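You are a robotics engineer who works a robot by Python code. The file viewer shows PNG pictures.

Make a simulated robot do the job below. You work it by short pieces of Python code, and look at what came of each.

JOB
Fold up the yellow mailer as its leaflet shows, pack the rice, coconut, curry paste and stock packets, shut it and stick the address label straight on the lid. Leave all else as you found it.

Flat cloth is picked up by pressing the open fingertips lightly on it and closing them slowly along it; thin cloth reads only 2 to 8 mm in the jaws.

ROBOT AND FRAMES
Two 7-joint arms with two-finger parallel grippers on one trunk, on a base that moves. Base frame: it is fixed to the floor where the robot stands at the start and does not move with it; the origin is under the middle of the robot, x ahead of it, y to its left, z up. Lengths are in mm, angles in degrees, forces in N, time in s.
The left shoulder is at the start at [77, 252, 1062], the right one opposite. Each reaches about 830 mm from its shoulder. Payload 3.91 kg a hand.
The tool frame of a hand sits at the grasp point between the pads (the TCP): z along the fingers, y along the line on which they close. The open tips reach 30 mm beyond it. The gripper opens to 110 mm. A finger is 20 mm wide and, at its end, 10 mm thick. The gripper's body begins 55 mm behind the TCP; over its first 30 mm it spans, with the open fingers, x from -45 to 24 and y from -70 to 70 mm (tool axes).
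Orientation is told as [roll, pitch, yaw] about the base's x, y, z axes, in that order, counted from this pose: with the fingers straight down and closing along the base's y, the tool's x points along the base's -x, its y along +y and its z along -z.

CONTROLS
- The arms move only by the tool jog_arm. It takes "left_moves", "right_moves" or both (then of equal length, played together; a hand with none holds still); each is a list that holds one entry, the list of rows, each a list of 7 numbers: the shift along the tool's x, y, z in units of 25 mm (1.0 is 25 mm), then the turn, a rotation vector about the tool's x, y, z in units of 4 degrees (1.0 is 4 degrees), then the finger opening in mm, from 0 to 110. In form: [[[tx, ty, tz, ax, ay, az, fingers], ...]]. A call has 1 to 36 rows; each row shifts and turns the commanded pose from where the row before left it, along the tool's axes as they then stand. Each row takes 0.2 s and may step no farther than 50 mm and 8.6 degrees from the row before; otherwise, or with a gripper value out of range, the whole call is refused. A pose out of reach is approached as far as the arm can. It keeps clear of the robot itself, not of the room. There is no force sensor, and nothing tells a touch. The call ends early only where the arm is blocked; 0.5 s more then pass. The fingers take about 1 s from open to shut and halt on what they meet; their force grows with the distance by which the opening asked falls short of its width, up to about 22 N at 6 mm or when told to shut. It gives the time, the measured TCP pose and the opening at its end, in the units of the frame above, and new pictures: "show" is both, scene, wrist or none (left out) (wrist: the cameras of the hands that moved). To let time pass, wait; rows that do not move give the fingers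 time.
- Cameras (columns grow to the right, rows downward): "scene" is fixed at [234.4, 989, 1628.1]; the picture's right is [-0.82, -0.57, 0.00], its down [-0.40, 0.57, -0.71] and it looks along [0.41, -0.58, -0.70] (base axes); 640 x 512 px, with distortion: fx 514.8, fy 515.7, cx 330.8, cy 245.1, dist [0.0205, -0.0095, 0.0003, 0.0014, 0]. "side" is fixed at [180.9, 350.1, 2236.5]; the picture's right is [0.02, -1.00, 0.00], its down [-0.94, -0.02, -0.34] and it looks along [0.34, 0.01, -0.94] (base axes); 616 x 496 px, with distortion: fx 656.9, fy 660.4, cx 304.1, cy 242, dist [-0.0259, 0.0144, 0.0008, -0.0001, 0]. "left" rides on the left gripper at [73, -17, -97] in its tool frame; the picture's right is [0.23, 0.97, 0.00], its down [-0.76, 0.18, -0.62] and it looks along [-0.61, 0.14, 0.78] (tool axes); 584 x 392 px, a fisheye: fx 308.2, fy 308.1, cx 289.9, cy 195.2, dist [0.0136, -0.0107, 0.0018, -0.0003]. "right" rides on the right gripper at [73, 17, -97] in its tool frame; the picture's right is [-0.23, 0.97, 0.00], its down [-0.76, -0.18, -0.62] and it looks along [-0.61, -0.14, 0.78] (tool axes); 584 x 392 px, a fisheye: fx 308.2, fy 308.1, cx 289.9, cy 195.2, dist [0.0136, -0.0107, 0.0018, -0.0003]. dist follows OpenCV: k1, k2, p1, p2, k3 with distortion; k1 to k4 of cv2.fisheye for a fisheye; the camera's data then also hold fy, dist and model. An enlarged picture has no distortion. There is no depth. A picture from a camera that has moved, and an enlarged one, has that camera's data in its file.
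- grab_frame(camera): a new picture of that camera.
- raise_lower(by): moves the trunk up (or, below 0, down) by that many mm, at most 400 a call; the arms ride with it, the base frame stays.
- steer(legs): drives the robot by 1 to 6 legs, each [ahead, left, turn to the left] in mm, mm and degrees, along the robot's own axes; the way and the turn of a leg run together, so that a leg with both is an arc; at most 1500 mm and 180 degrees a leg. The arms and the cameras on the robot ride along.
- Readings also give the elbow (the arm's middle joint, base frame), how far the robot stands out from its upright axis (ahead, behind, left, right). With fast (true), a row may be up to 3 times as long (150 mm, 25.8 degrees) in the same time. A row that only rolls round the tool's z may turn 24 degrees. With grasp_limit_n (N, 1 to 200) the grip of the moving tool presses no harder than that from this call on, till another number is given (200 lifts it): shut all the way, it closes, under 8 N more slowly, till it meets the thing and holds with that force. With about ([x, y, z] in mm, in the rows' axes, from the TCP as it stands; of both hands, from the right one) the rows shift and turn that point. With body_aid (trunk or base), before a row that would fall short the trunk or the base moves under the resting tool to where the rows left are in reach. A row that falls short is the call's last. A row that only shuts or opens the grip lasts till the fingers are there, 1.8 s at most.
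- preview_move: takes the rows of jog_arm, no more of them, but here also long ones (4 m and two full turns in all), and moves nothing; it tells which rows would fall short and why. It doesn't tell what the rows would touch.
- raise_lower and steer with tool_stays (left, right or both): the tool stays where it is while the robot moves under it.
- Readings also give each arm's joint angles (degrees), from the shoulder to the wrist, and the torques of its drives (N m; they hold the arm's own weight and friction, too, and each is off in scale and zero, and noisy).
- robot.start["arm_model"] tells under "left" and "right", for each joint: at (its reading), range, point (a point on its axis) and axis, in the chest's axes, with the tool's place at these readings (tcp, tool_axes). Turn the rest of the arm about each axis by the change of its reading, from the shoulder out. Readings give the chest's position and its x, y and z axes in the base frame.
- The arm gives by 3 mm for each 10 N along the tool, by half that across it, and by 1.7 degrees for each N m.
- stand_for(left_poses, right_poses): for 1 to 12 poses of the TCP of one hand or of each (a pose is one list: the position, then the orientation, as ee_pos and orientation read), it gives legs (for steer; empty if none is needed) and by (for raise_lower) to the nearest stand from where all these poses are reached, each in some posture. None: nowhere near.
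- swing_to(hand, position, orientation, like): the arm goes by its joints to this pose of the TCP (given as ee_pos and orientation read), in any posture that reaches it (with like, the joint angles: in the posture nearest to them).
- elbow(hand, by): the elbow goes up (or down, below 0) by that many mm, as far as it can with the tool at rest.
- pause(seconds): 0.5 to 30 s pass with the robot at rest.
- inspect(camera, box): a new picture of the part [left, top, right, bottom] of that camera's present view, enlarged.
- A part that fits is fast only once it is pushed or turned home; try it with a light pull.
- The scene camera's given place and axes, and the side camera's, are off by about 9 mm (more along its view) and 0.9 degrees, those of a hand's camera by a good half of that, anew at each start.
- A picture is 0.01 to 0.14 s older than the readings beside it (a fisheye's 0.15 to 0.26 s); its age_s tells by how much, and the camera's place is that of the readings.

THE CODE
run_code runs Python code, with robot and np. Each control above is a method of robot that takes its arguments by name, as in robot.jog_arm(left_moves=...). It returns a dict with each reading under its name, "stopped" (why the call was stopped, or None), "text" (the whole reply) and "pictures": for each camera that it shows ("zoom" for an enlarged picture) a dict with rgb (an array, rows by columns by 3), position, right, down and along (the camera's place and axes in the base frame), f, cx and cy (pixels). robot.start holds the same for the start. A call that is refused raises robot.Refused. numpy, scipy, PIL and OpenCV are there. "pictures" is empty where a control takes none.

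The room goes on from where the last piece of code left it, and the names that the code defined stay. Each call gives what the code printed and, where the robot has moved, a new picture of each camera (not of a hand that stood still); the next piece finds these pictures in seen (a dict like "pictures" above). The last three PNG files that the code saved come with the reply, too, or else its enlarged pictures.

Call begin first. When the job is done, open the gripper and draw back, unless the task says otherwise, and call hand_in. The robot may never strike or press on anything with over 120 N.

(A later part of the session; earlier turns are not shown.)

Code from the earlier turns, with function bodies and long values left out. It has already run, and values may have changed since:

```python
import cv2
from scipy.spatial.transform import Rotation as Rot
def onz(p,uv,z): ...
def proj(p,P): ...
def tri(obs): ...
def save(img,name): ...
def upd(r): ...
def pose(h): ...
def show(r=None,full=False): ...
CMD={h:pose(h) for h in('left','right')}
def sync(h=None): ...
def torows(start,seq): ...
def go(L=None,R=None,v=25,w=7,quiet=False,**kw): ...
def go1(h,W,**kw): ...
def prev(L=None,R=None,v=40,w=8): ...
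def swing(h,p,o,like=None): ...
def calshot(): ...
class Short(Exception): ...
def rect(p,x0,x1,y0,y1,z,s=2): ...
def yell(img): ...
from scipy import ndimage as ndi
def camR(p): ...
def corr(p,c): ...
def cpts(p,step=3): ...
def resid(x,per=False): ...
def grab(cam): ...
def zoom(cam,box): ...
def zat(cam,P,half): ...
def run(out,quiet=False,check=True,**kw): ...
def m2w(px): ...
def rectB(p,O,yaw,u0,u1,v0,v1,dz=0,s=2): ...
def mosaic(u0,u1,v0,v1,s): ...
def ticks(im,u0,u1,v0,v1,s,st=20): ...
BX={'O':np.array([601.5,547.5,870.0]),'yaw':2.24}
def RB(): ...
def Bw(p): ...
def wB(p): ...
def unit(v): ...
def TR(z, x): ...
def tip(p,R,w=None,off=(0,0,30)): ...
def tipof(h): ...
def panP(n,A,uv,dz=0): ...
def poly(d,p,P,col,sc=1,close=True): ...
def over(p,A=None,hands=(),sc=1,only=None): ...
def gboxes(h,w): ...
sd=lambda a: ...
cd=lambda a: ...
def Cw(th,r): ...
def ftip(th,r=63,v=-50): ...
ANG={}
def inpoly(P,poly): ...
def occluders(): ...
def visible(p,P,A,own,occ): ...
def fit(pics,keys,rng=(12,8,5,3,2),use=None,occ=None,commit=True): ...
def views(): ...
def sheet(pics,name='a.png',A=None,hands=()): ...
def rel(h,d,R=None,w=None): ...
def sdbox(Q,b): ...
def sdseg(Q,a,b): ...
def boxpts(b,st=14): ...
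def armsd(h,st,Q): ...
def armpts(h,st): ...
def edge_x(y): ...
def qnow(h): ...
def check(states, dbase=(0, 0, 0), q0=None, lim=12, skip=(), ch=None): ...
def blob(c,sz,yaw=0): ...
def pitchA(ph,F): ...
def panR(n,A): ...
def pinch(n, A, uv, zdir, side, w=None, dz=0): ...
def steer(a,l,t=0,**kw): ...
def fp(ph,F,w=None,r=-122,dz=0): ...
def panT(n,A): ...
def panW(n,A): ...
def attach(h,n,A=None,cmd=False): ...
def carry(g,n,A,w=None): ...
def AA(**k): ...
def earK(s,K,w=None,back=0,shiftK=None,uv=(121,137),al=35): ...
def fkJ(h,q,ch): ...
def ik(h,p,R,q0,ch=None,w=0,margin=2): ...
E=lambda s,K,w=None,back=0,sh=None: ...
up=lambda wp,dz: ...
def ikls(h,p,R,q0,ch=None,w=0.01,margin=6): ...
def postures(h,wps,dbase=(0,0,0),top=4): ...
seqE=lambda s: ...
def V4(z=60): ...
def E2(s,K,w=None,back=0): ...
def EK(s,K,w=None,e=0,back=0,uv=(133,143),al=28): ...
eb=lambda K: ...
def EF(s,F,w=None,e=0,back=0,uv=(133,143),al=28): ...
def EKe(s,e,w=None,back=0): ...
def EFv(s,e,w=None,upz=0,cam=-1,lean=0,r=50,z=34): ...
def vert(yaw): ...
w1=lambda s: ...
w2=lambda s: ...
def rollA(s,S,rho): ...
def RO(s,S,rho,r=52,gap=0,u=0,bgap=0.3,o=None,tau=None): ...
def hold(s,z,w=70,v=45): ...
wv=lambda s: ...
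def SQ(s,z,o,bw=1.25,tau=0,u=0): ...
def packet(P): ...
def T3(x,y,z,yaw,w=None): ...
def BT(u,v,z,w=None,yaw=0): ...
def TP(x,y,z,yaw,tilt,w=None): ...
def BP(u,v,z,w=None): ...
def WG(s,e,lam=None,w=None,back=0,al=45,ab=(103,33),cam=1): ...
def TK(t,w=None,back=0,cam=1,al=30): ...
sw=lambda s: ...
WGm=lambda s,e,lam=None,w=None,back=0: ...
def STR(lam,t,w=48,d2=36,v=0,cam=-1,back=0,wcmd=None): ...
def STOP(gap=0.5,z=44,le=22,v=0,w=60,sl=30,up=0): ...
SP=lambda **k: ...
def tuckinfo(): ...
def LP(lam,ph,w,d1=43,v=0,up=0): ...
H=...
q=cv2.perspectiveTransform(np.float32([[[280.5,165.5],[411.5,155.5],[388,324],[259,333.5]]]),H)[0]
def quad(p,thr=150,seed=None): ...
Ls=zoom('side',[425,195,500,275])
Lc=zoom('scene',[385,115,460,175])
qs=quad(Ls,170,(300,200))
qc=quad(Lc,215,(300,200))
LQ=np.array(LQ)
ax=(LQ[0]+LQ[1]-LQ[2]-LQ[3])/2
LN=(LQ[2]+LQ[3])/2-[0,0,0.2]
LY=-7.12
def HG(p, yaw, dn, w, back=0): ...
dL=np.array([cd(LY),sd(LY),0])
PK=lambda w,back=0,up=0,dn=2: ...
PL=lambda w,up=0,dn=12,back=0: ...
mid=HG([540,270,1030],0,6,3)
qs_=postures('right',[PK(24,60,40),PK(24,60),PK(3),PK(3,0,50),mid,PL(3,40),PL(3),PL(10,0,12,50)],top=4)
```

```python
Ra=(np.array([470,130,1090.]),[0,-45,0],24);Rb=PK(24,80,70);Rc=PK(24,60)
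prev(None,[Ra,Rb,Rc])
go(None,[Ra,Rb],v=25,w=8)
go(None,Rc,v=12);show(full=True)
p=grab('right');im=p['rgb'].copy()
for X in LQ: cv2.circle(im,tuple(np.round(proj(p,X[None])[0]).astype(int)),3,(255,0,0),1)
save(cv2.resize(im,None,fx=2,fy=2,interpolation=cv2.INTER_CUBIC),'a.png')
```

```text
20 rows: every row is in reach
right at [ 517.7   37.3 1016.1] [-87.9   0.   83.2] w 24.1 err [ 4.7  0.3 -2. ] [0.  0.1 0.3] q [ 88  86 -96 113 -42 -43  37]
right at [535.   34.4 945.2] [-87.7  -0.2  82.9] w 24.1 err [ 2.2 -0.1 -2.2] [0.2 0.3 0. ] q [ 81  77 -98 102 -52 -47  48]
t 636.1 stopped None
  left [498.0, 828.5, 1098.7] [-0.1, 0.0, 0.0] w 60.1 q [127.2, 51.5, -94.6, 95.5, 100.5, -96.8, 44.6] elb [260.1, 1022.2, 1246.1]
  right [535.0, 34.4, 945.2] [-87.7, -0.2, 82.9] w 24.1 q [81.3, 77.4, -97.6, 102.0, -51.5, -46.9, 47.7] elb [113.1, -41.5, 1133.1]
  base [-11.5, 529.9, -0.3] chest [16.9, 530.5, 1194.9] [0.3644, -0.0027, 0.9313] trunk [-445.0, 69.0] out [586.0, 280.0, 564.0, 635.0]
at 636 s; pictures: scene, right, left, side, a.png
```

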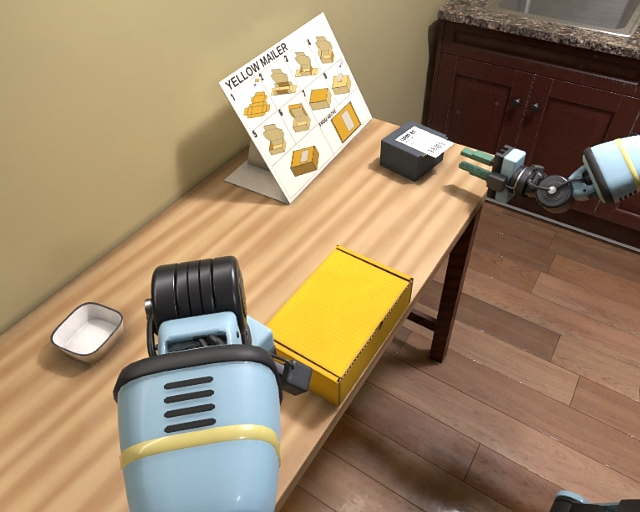

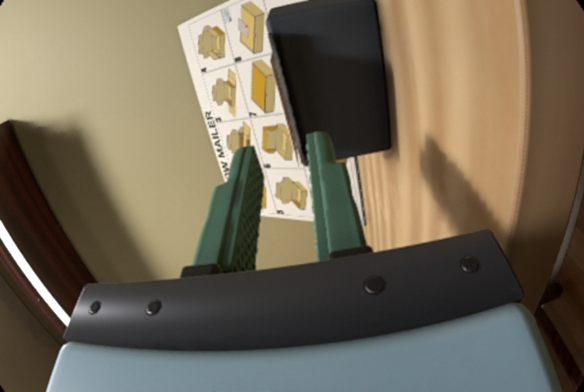

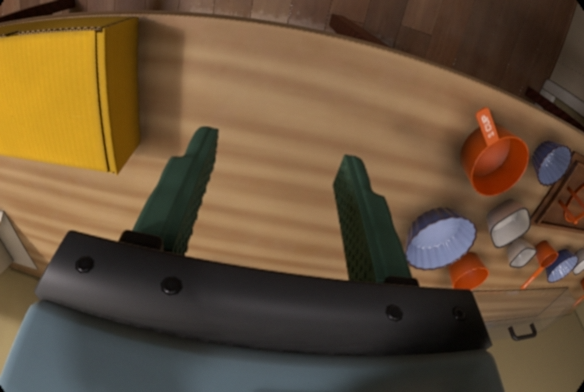

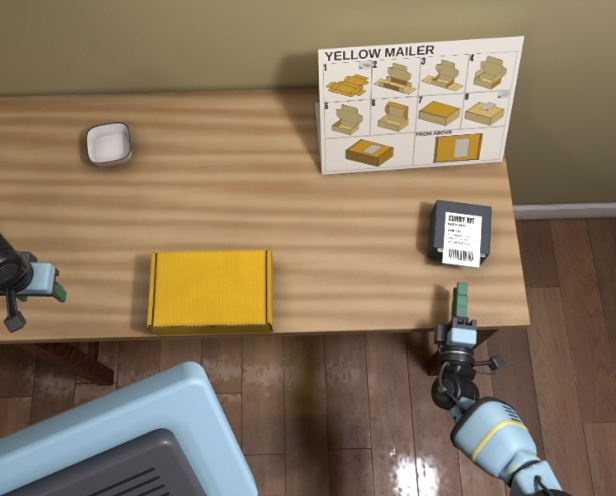

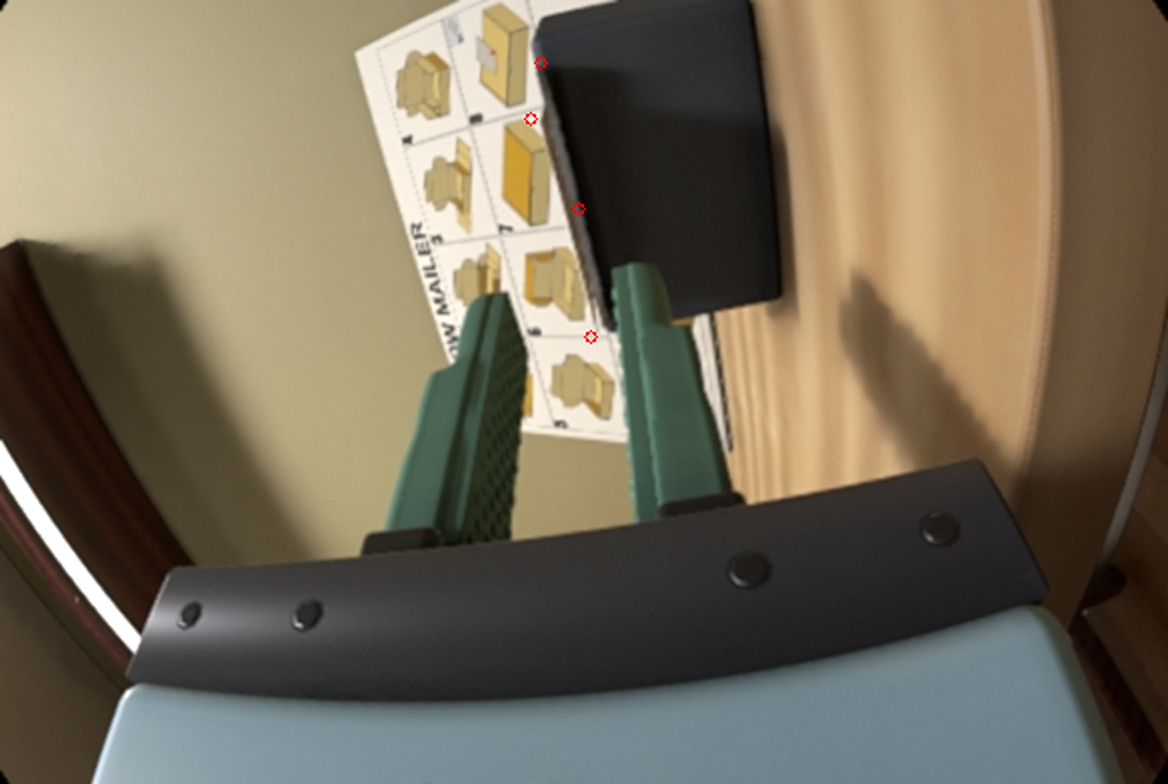

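```python
go(None,PK(24,25),v=8)
z=zoom('right',[230,10,350,190]);im=z['rgb'].copy()
for X in LQ: cv2.circle(im,tuple(np.round(proj(z,X[None])[0]).astype(int)),4,(255,0,0),1)
z2=zat('scene',LN,35);z3=zat('side',LN,40)
sheet([dict(rgb=im),z2,z3],'a.png',A=False)
```

```text
right at [572.7  31.1 944.2] [-87.7  -0.2  83. ] w 24.1 err [ 5.2  0.9 -2. ] [0.2 0.3 0.1] q [ 82  72 -96  94 -51 -43  48]
at 638 s; pictures: scene, right, side, a.png
```

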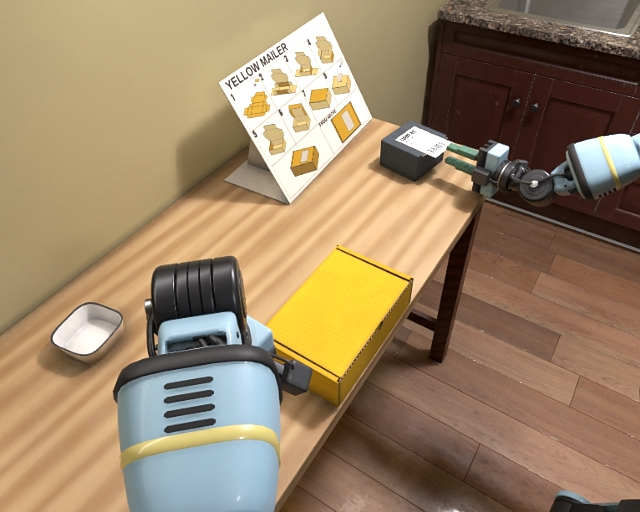

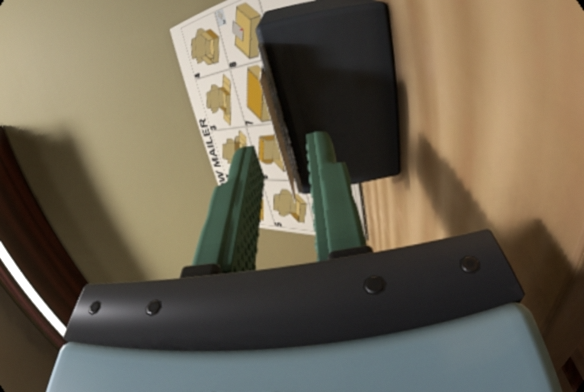

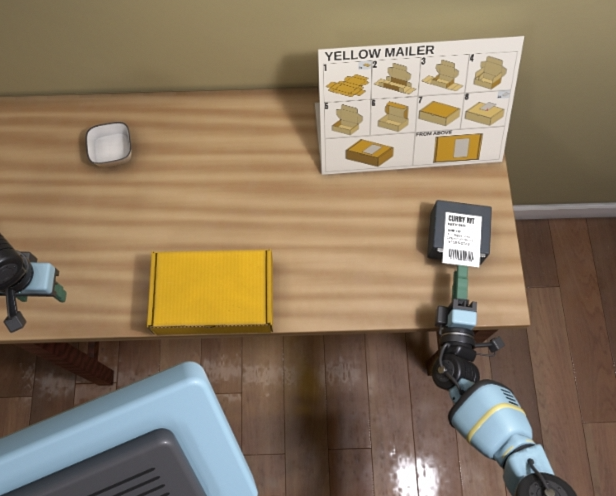

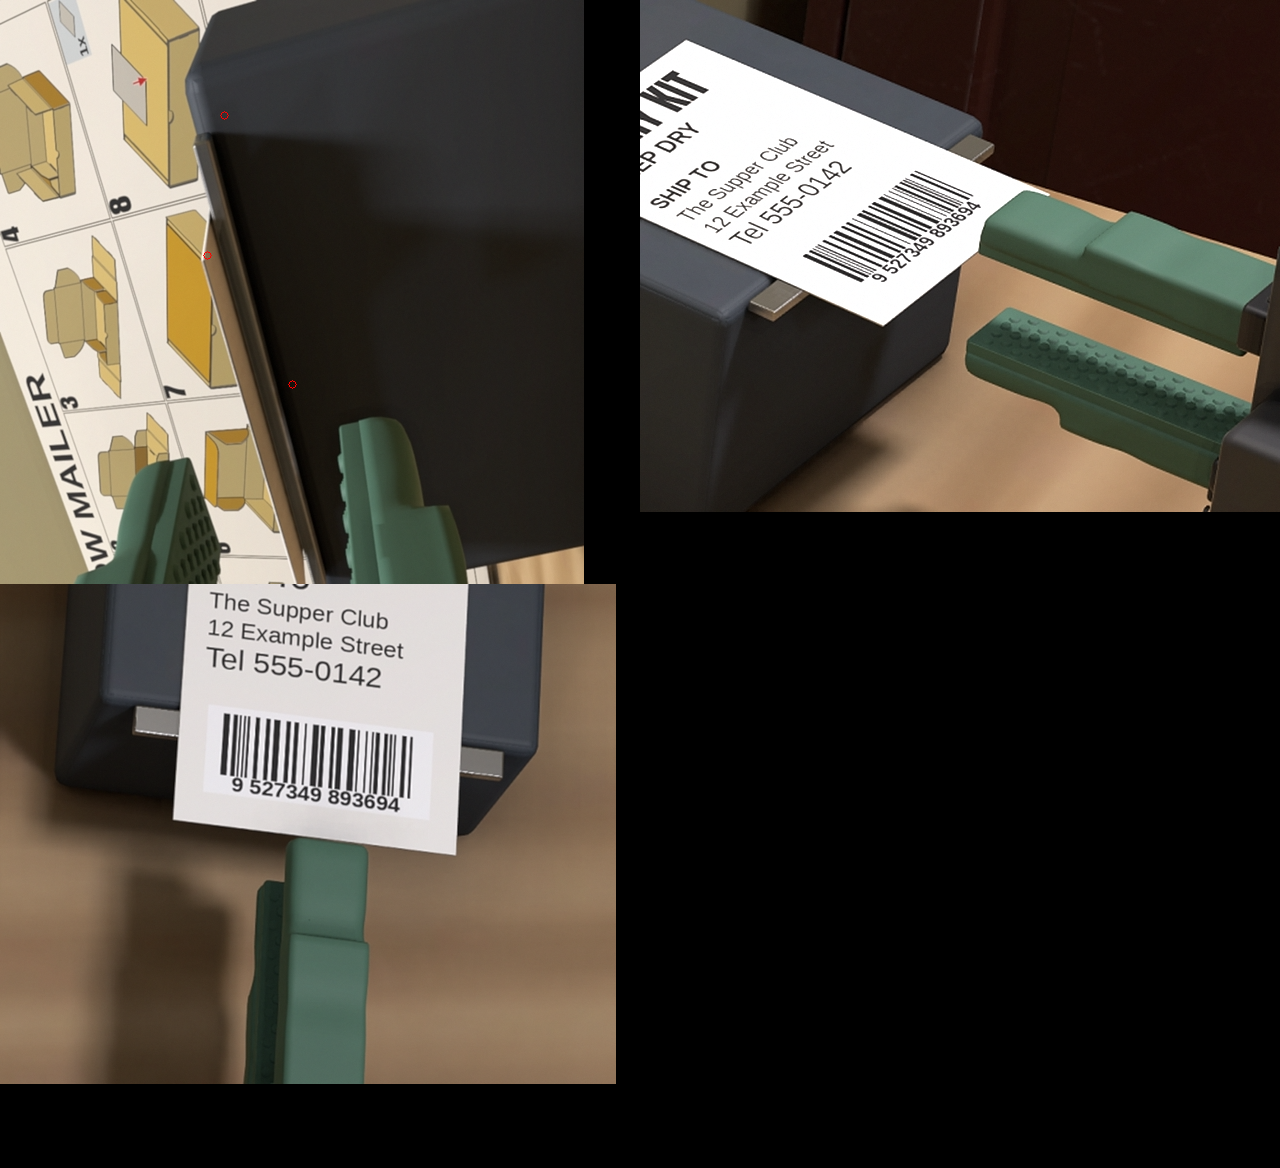

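```python
go(None,PK(24,3,2.3),v=6);upd(robot.pause(seconds=0.5))
p_,R_=pose('right');t_=p_+R_[:,2]*30;print('tip',t_,'depth',(t_-LN)@dL,'dz',t_[2]-LN[2])
z=zoom('right',[230,60,350,220]);z2=zat('scene',LN,35);z3=zat('side',LN,40)
sheet([z,z2,z3],'a.png',A=False)
```

```text
right at [593.4  26.9 944.8] [-87.7  -0.2  83. ] w 24.1 err [ 4.1 -0.6 -3. ] [0.2 0.3 0.1] q [ 85  70 -98  90 -51 -41  50]
tip [623.3  23.  943.5] depth 15.32210821274841 dz -0.8087558568030317
at 639 s; pictures: scene, right, side, a.png
```

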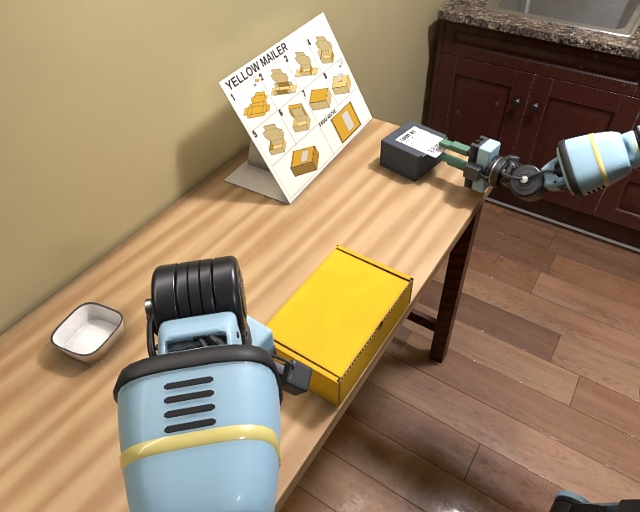

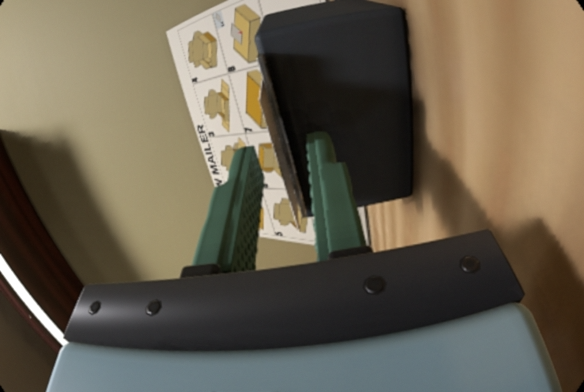

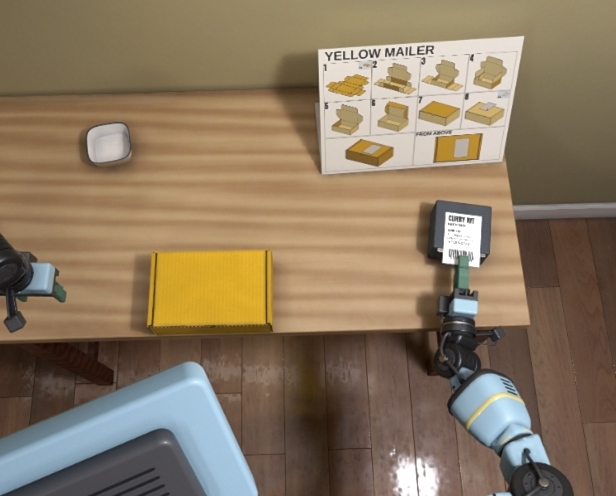

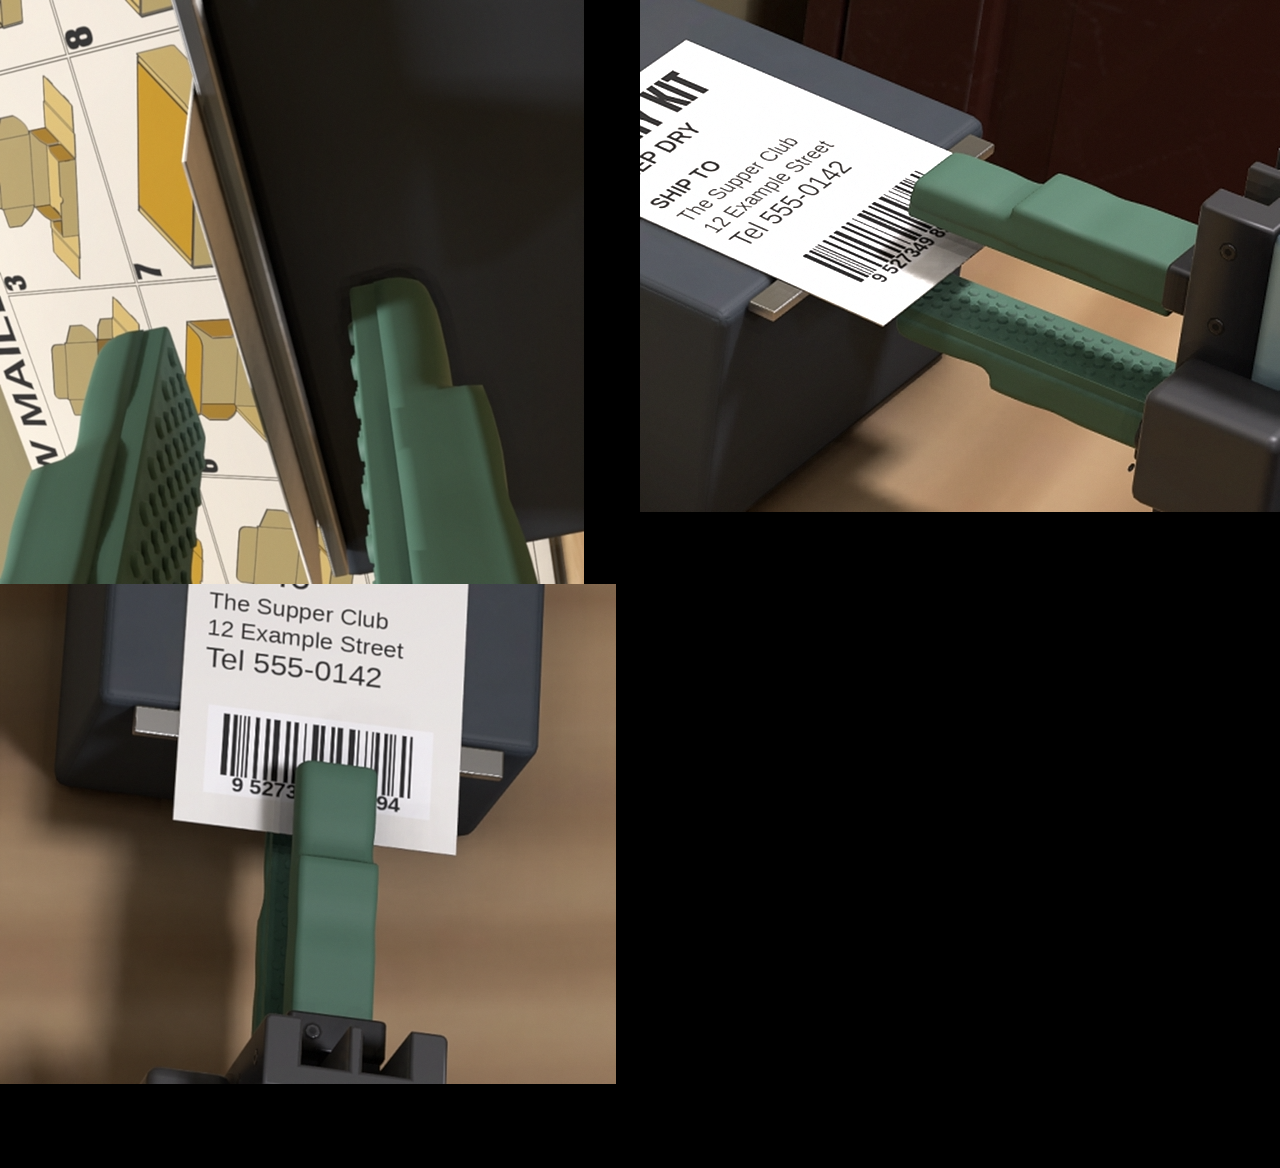

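```python
go(None,PK(7,3,3.8,dn=1.2),v=3);upd(robot.pause(seconds=0.5))
z0=zoom('right',[230,60,350,220])
go(None,PK(0,3,3.8,dn=1.2));upd(robot.pause(seconds=1.2));show()
z=zoom('right',[230,60,350,220]);z2=zat('scene',LN+dL*40,45);z3=zat('side',LN+dL*40,45)
sheet([z0,z,z2,z3],'a.png',A=False)
```

```text
right at [593.7  26.9 947.3] [-88.6  -0.3  83. ] w 6.1 err [ 4.4 -0.6 -1.5] [0.3 0.2 0.1] q [ 85  70 -97  90 -51 -42  50]
right at [593.7  27.  947.7] [-88.7  -0.2  83.1] w 0.0 err [ 4.4 -0.5 -1.1] [0.2 0.1 0.2] q [ 85  70 -97  90 -52 -42  50]
t 642.2 stopped None
  left [497.8, 828.6, 1098.7] [-0.1, 0.0, 0.0] w 60.1 q [127.2, 51.5, -94.6, 95.5, 100.5, -96.8, 44.6] elb [260.1, 1022.2, 1246.1]
  right [593.7, 27.0, 947.4] [-88.8, -0.2, 83.1] w 0.0 q [84.8, 69.6, -97.3, 89.7, -51.6, -42.0, 50.5] elb [153.9, -22.8, 1120.5]
at 642 s; pictures: scene, right, side, a.png
```

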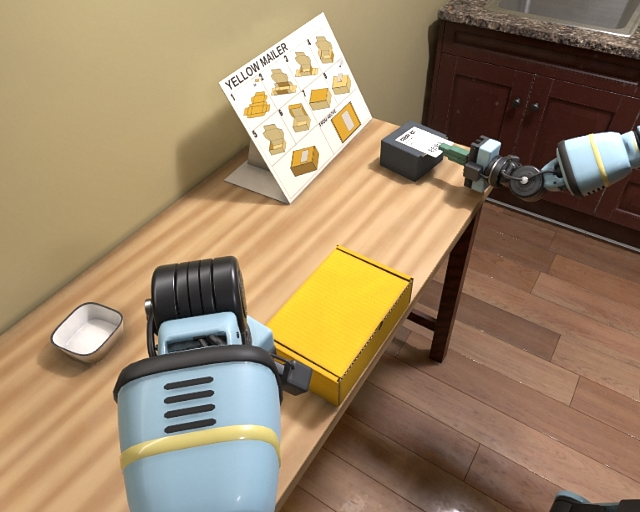

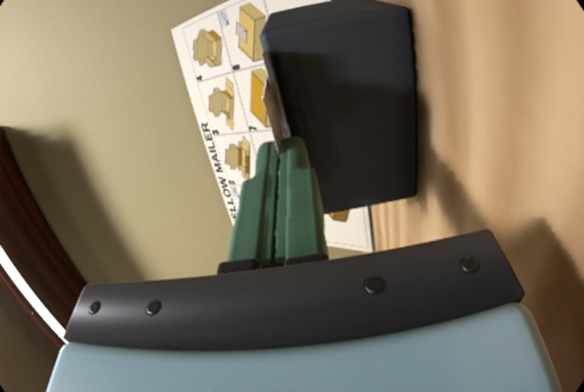

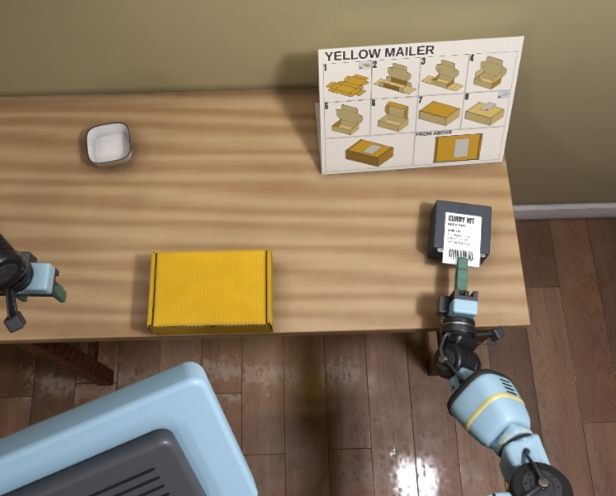

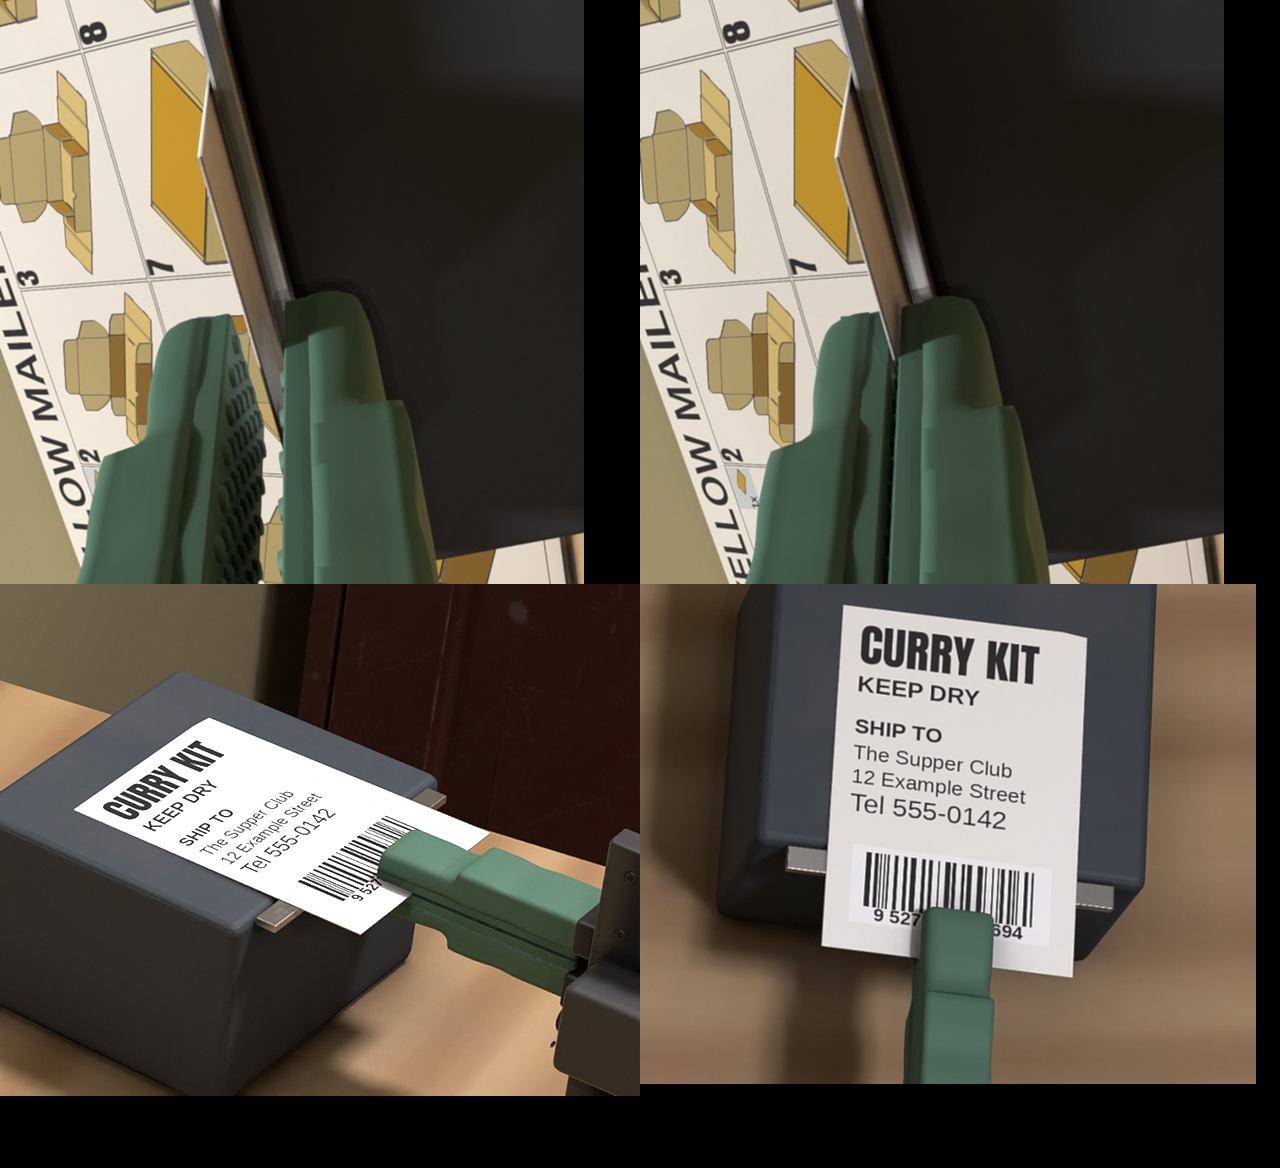

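```python
go(None,[PK(0,3,10,dn=1.2),PK(0,8,40,dn=1.2)],v=4);upd(robot.pause(seconds=0.7))
c_=LN+dL*55+[0,0,36]
Ls=zat('side',c_,45);Lc=zat('scene',c_,45)
sheet([Ls,Lc,grab('right')],'a.png',A=False)
def order4(p,q,G):
    u=proj(p,G);return np.array([q[np.argmin(np.linalg.norm(q-a,axis=1))] for a in u])
def labelnow(Ls,Lc,G,t1=170,t2=215):
    c=G.mean(0)+(G[:2].mean(0)-G.mean(0))*0.3
    qs=order4(Ls,quad(Ls,t1,proj(Ls,c[None])[0].astype(int)),G);qc=order4(Lc,quad(Lc,t2,proj(Lc,c[None])[0].astype(int)),G)
    out=[tri([(Ls,a),(Lc,b)]) for a,b in zip(qs,qc)]
    for X,e in out: print(np.round(X,1),np.round(e,1))
    return np.array([o[0] for o in out])
try:
    G=labelnow(Ls,Lc,LQ+[-5,0,36]);p_,R_=pose('right');LT=(G-p_)@R_;print(np.round(LT,1))
except Exception as e: print('err',e)
```

```text
right at [587.2  27.4 980.5] [-88.5  -0.1  83.1] w 0.0 err [ 2.8 -0.7 -4.6] [0.1 0.3 0.2] q [ 88  73 -96  95 -46 -40  44]
[722.1  48.8 977.9] [0.3 0.3]
[712.4 -26.6 978. ] [0.3 0.3]
[599.2 -12.5 980.8] [0.2 0.2]
[608.5  62.9 980.9] [0.1 0.1]
[[-37.4  -0.6 131.3]
 [ 38.6  -0.8 130.7]
 [ 38.2  -0.9  16.6]
 [-37.8  -0.8  16.8]]
at 645 s; pictures: scene, right, side, a.png
```

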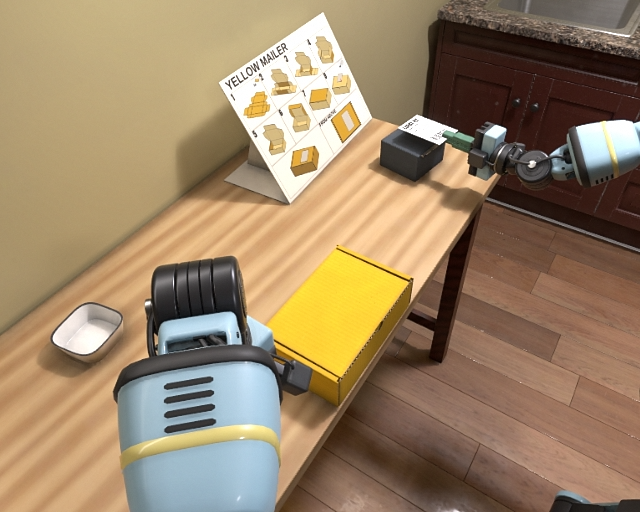

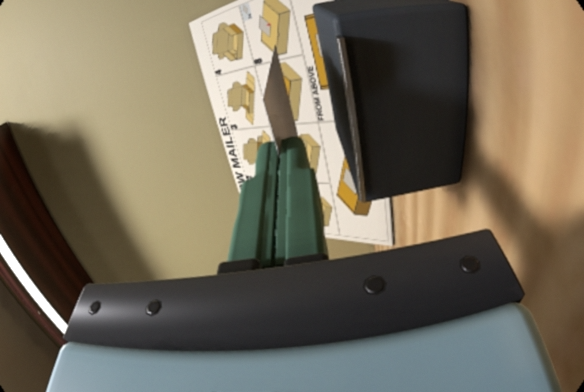

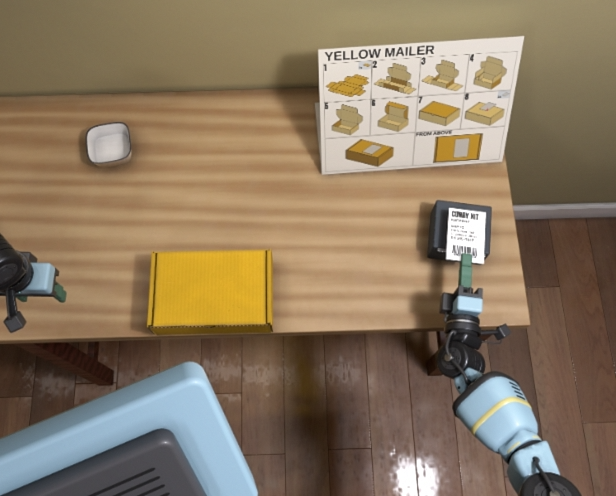

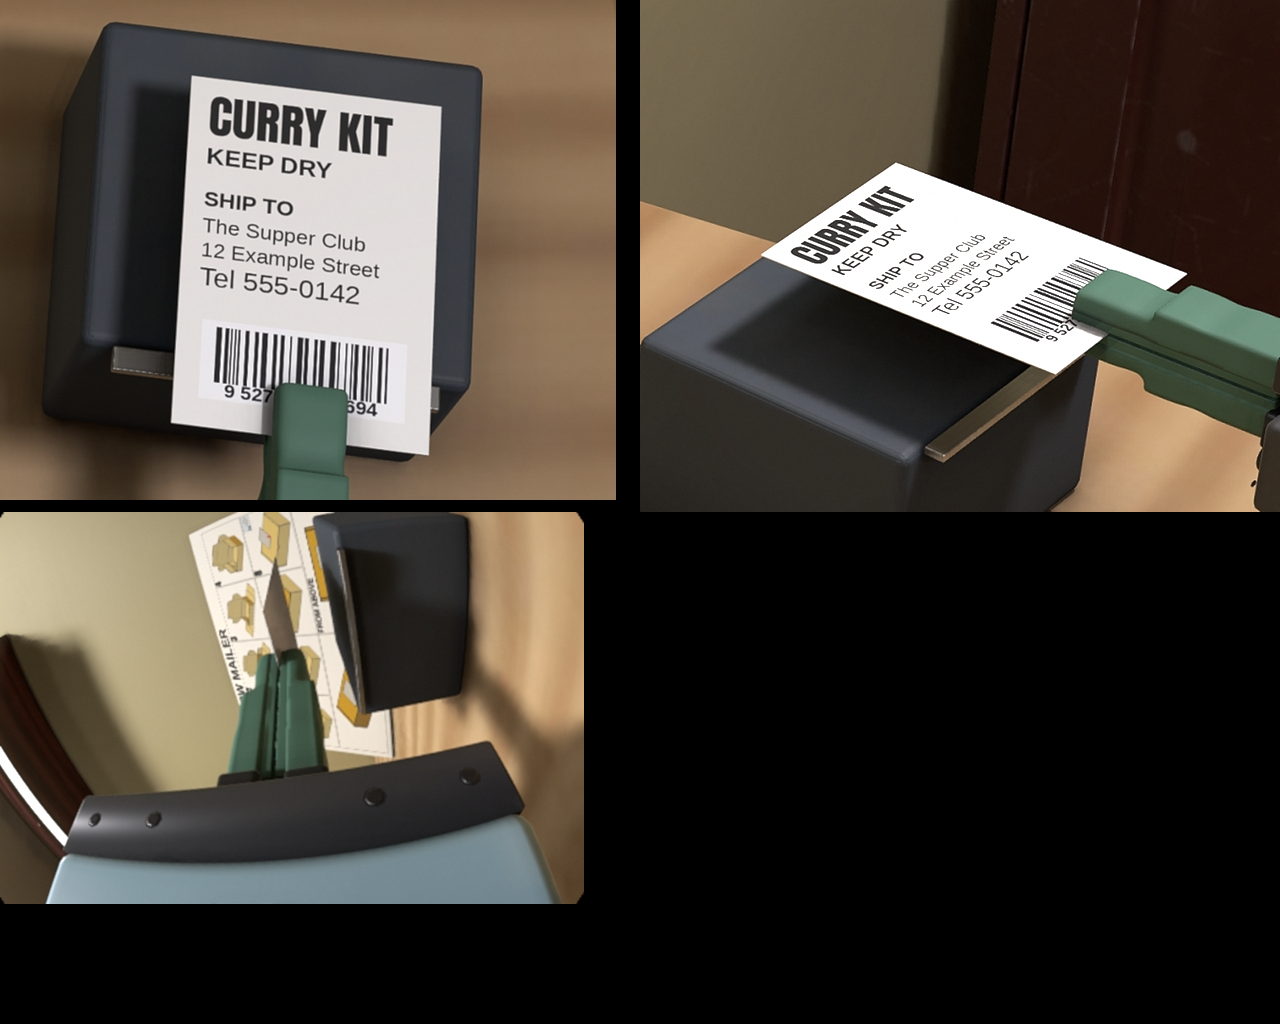

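```python
def PL(w,up=0,dn=8.5,back=0,du=0,dv=0,dyaw=0):
    # far edge of the label at u=57, v=-20.5 on the lid
    return HG(Bw([57.1+du-101*cd(dn),-20.1+dv,75.9+101*sd(dn)+up]),BX['yaw']-0.2+dyaw,dn,w,back)
a=HG([585,60,1020],-5,3,0);b=HG([530,330,1030],0,7,0)
prev(None,[a,b,PL(0,45),PL(0,20)])
go(None,[a,b,PL(0,45)],v=20,w=4);go(None,PL(0,20),v=6)
go((Bw([30,230,230]),[0,0,BX['yaw']],36),None,v=20);upd(robot.pause(seconds=0.5))
p_,R_=pose('right');G0=p_+LT@R_.T
Ls=zat('side',G0.mean(0),75);Lc=zat('scene',G0.mean(0),85)
sheet([Ls,Lc,grab('right'),grab('left')],'a.png',A=False)
```

```text
15 rows: every row is in reach
right at [ 486.5  521.  1009.4] [-81.   -0.1  91.5] w 0.0 err [ 4.3  1.  -0.9] [ 0.1  0.5 -0. ] q [ 89  17 -96 117 -16 -99   3]
right at [487.9 521.4 983.4] [-81.   -0.2  91.6] w 0.0 err [ 5.7  1.4 -1.9] [0.2 0.5 0.1] q [ 87  16 -99 115 -18 -98   5]
left at [ 583.5  772.4 1096.2] [-0.1  0.5  1.4] w 36.3 err [ 6.4 -0.6 -3.8] [-0.1  0.5 -0.3] q [125  33 -95  70 100 -96  39]
at 654 s; pictures: scene, right, left, side, a.png
```

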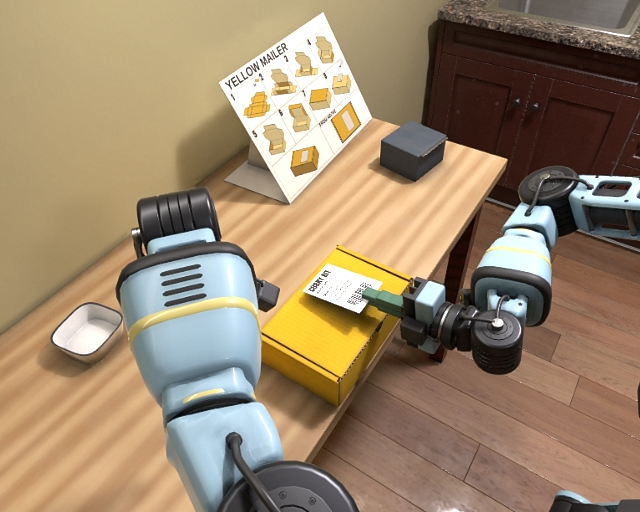

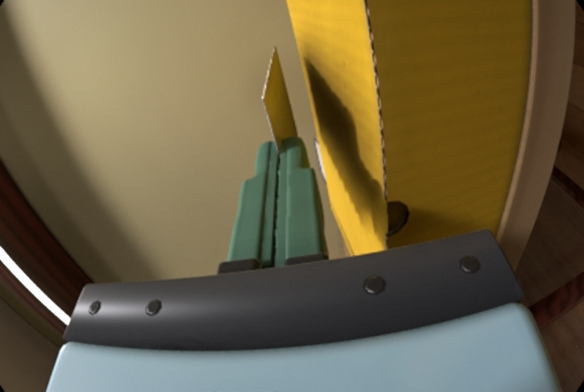

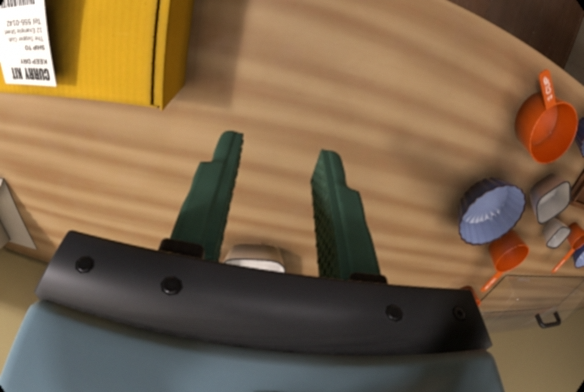

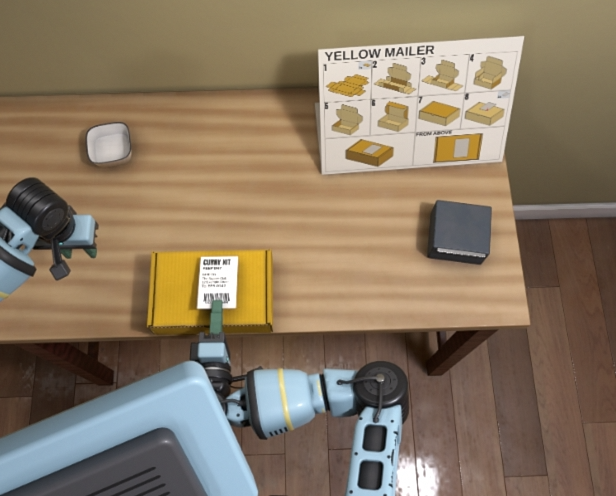

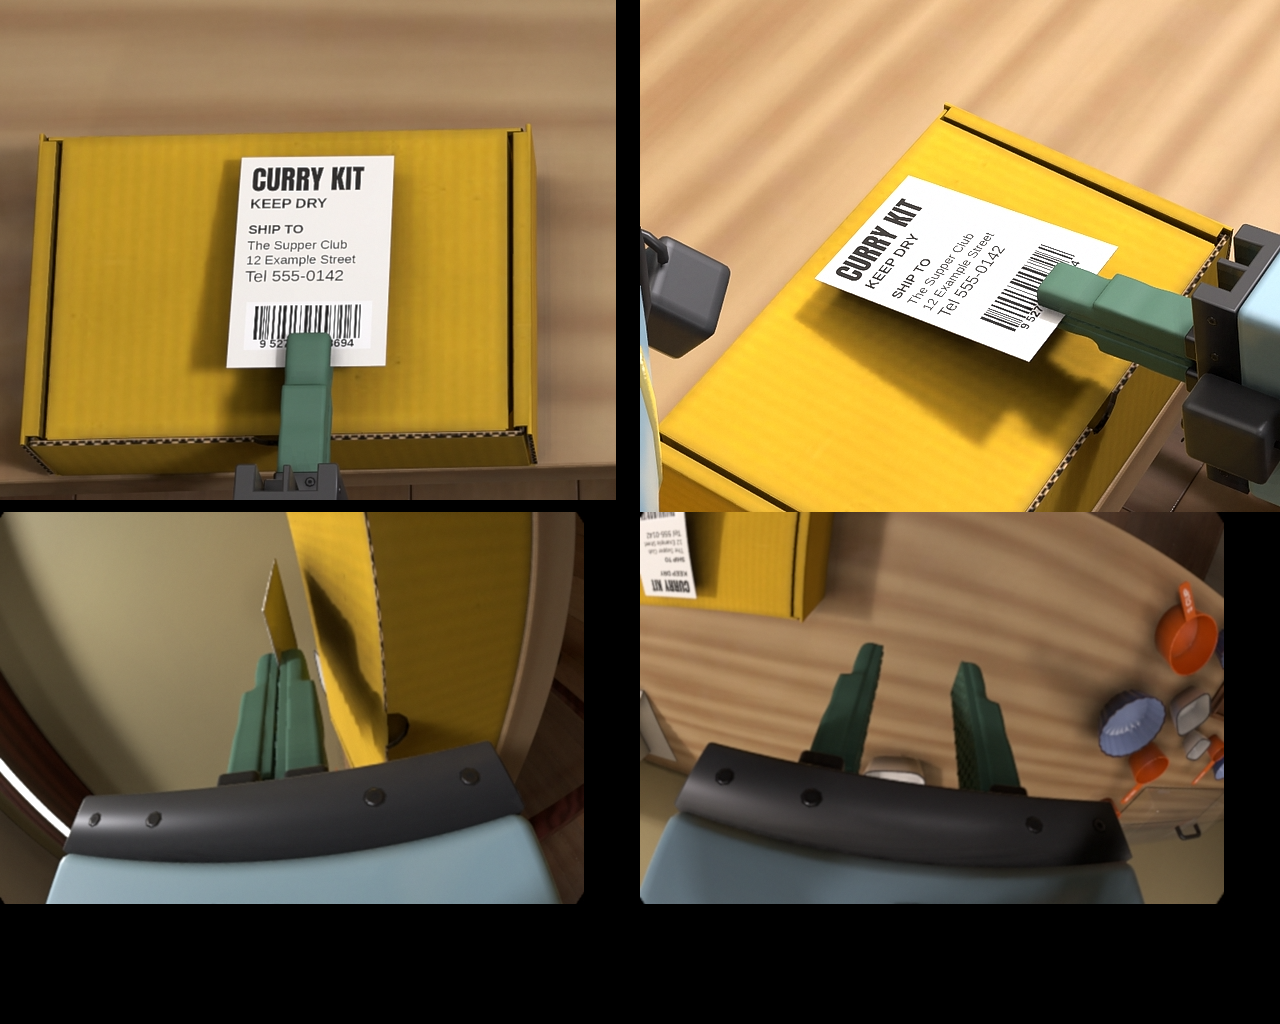

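```python
sync();show()
G=labelnow(Ls,Lc,G0,150,200);print(np.round(wB(G),1));print('from hand',np.round(wB(G0),1))
def lyaw(Gb): a=(Gb[0]+Gb[1]-Gb[2]-Gb[3]);b=(Gb[0]+Gb[3]-Gb[1]-Gb[2]);return round(np.degrees(np.arctan2(a[1],a[0])),2),round(-np.degrees(np.arctan2(b[0],b[1])),2)
print('yaw vs box',lyaw(wB(G)))
# lid corners in the side picture
for uv in [(63,139),(508,131),(507,430),(46,436)]: print(np.round(wB(onz(Ls,uv,945.5)),1))
for a,b in [((507,430),(572,237)),((508,131),(300,115))]: print(np.round(wB(tri([(Ls,a),(Lc,b)])[0]),1))
```

```text
t 654.5 stopped None
  left [583.3, 772.7, 1096.1] [-0.1, 0.3, 1.5] w 36.3 q [124.9, 33.0, -95.2, 70.5, 100.1, -96.0, 39.4] elb [322.5, 937.1, 1248.9]
  right [487.9, 521.5, 983.5] [-81.0, -0.2, 91.6] w 0.0 q [87.4, 16.5, -98.5, 114.8, -17.9, -98.4, 5.1] elb [329.6, 205.4, 1047.6]
[614.2 563.  963.3] [0.1 0.1]
[615.9 486.7 963.3] [0.1 0.1]
[503.1 483.9 981. ] [0.1 0.1]
[501.1 560.2 981.2] [0. 0.]
[[ 60.9  19.   93.3]
 [ 60.2 -57.4  93.3]
 [-52.6 -56.8 111. ]
 [-52.4  19.6 111.2]]
from hand [[ 63.2  18.5  93.7]
 [ 62.5 -57.5  93.7]
 [-50.3 -56.9 111.7]
 [-49.9  19.1 111.8]]
yaw vs box (np.float64(-0.3), np.float64(-0.34))
[ 78.5 113.1  75.5]
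[  78.2 -113.7   75.5]
[ -77.3 -113.4   75.5]
[-75.9 112.4  75.5]
[ -75.7 -113.2   76.1]
[  78.4 -113.6   76.3]
at 654 s; pictures: none, as the robot has not moved
```

```python
def lmove(d,dyaw=0,w=0,c=None):
    p,R=CMD['right'];c=p+R[:,2]*74;Q=Rot.from_euler('z',dyaw,degrees=True).as_matrix()
    return (c+Q@(p-c)+RB()@np.array(d,float),Q@R,w)
go(None,lmove([-3,-1.6,-14.5],0.3),v=4);upd(robot.pause(seconds=0.5))
def meas():
    p_,R_=pose('right');G0=p_+LT@R_.T
    Ls=zat('side',G0.mean(0),55);Lc=zat('scene',G0.mean(0),70)
    G=labelnow(Ls,Lc,G0,150,200);Gb=wB(G);print(np.round(Gb,1),'yaw',lyaw(Gb));return Ls,Lc,Gb
Ls,Lc,Gb=meas()
sheet([Ls,Lc,zoom('right',[220,20,400,230])],'a.png',A=False)
```

```text
right at [483.9 517.7 968.5] [-81.1  -0.1  92. ] w 0.0 err [-1.1 -1.7 -0.5] [-0.1 -0.1  0.1] q [  86   17 -100  114  -20  -97    6]
[610.6 562.  948.7] [0.2 0.2]
[613.  485.7 948.7] [0.2 0.2]
[500.1 482.  966.6] [0.1 0.1]
[497.5 558.2 966.6] [0.1 0.1]
[[ 57.2  18.1  78.7]
 [ 57.3 -58.2  78.7]
 [-55.6 -58.6  96.6]
 [-56.   17.7  96.6]] yaw (np.float64(0.19), np.float64(0.16))
at 656 s; pictures: scene, right, side, a.png
```

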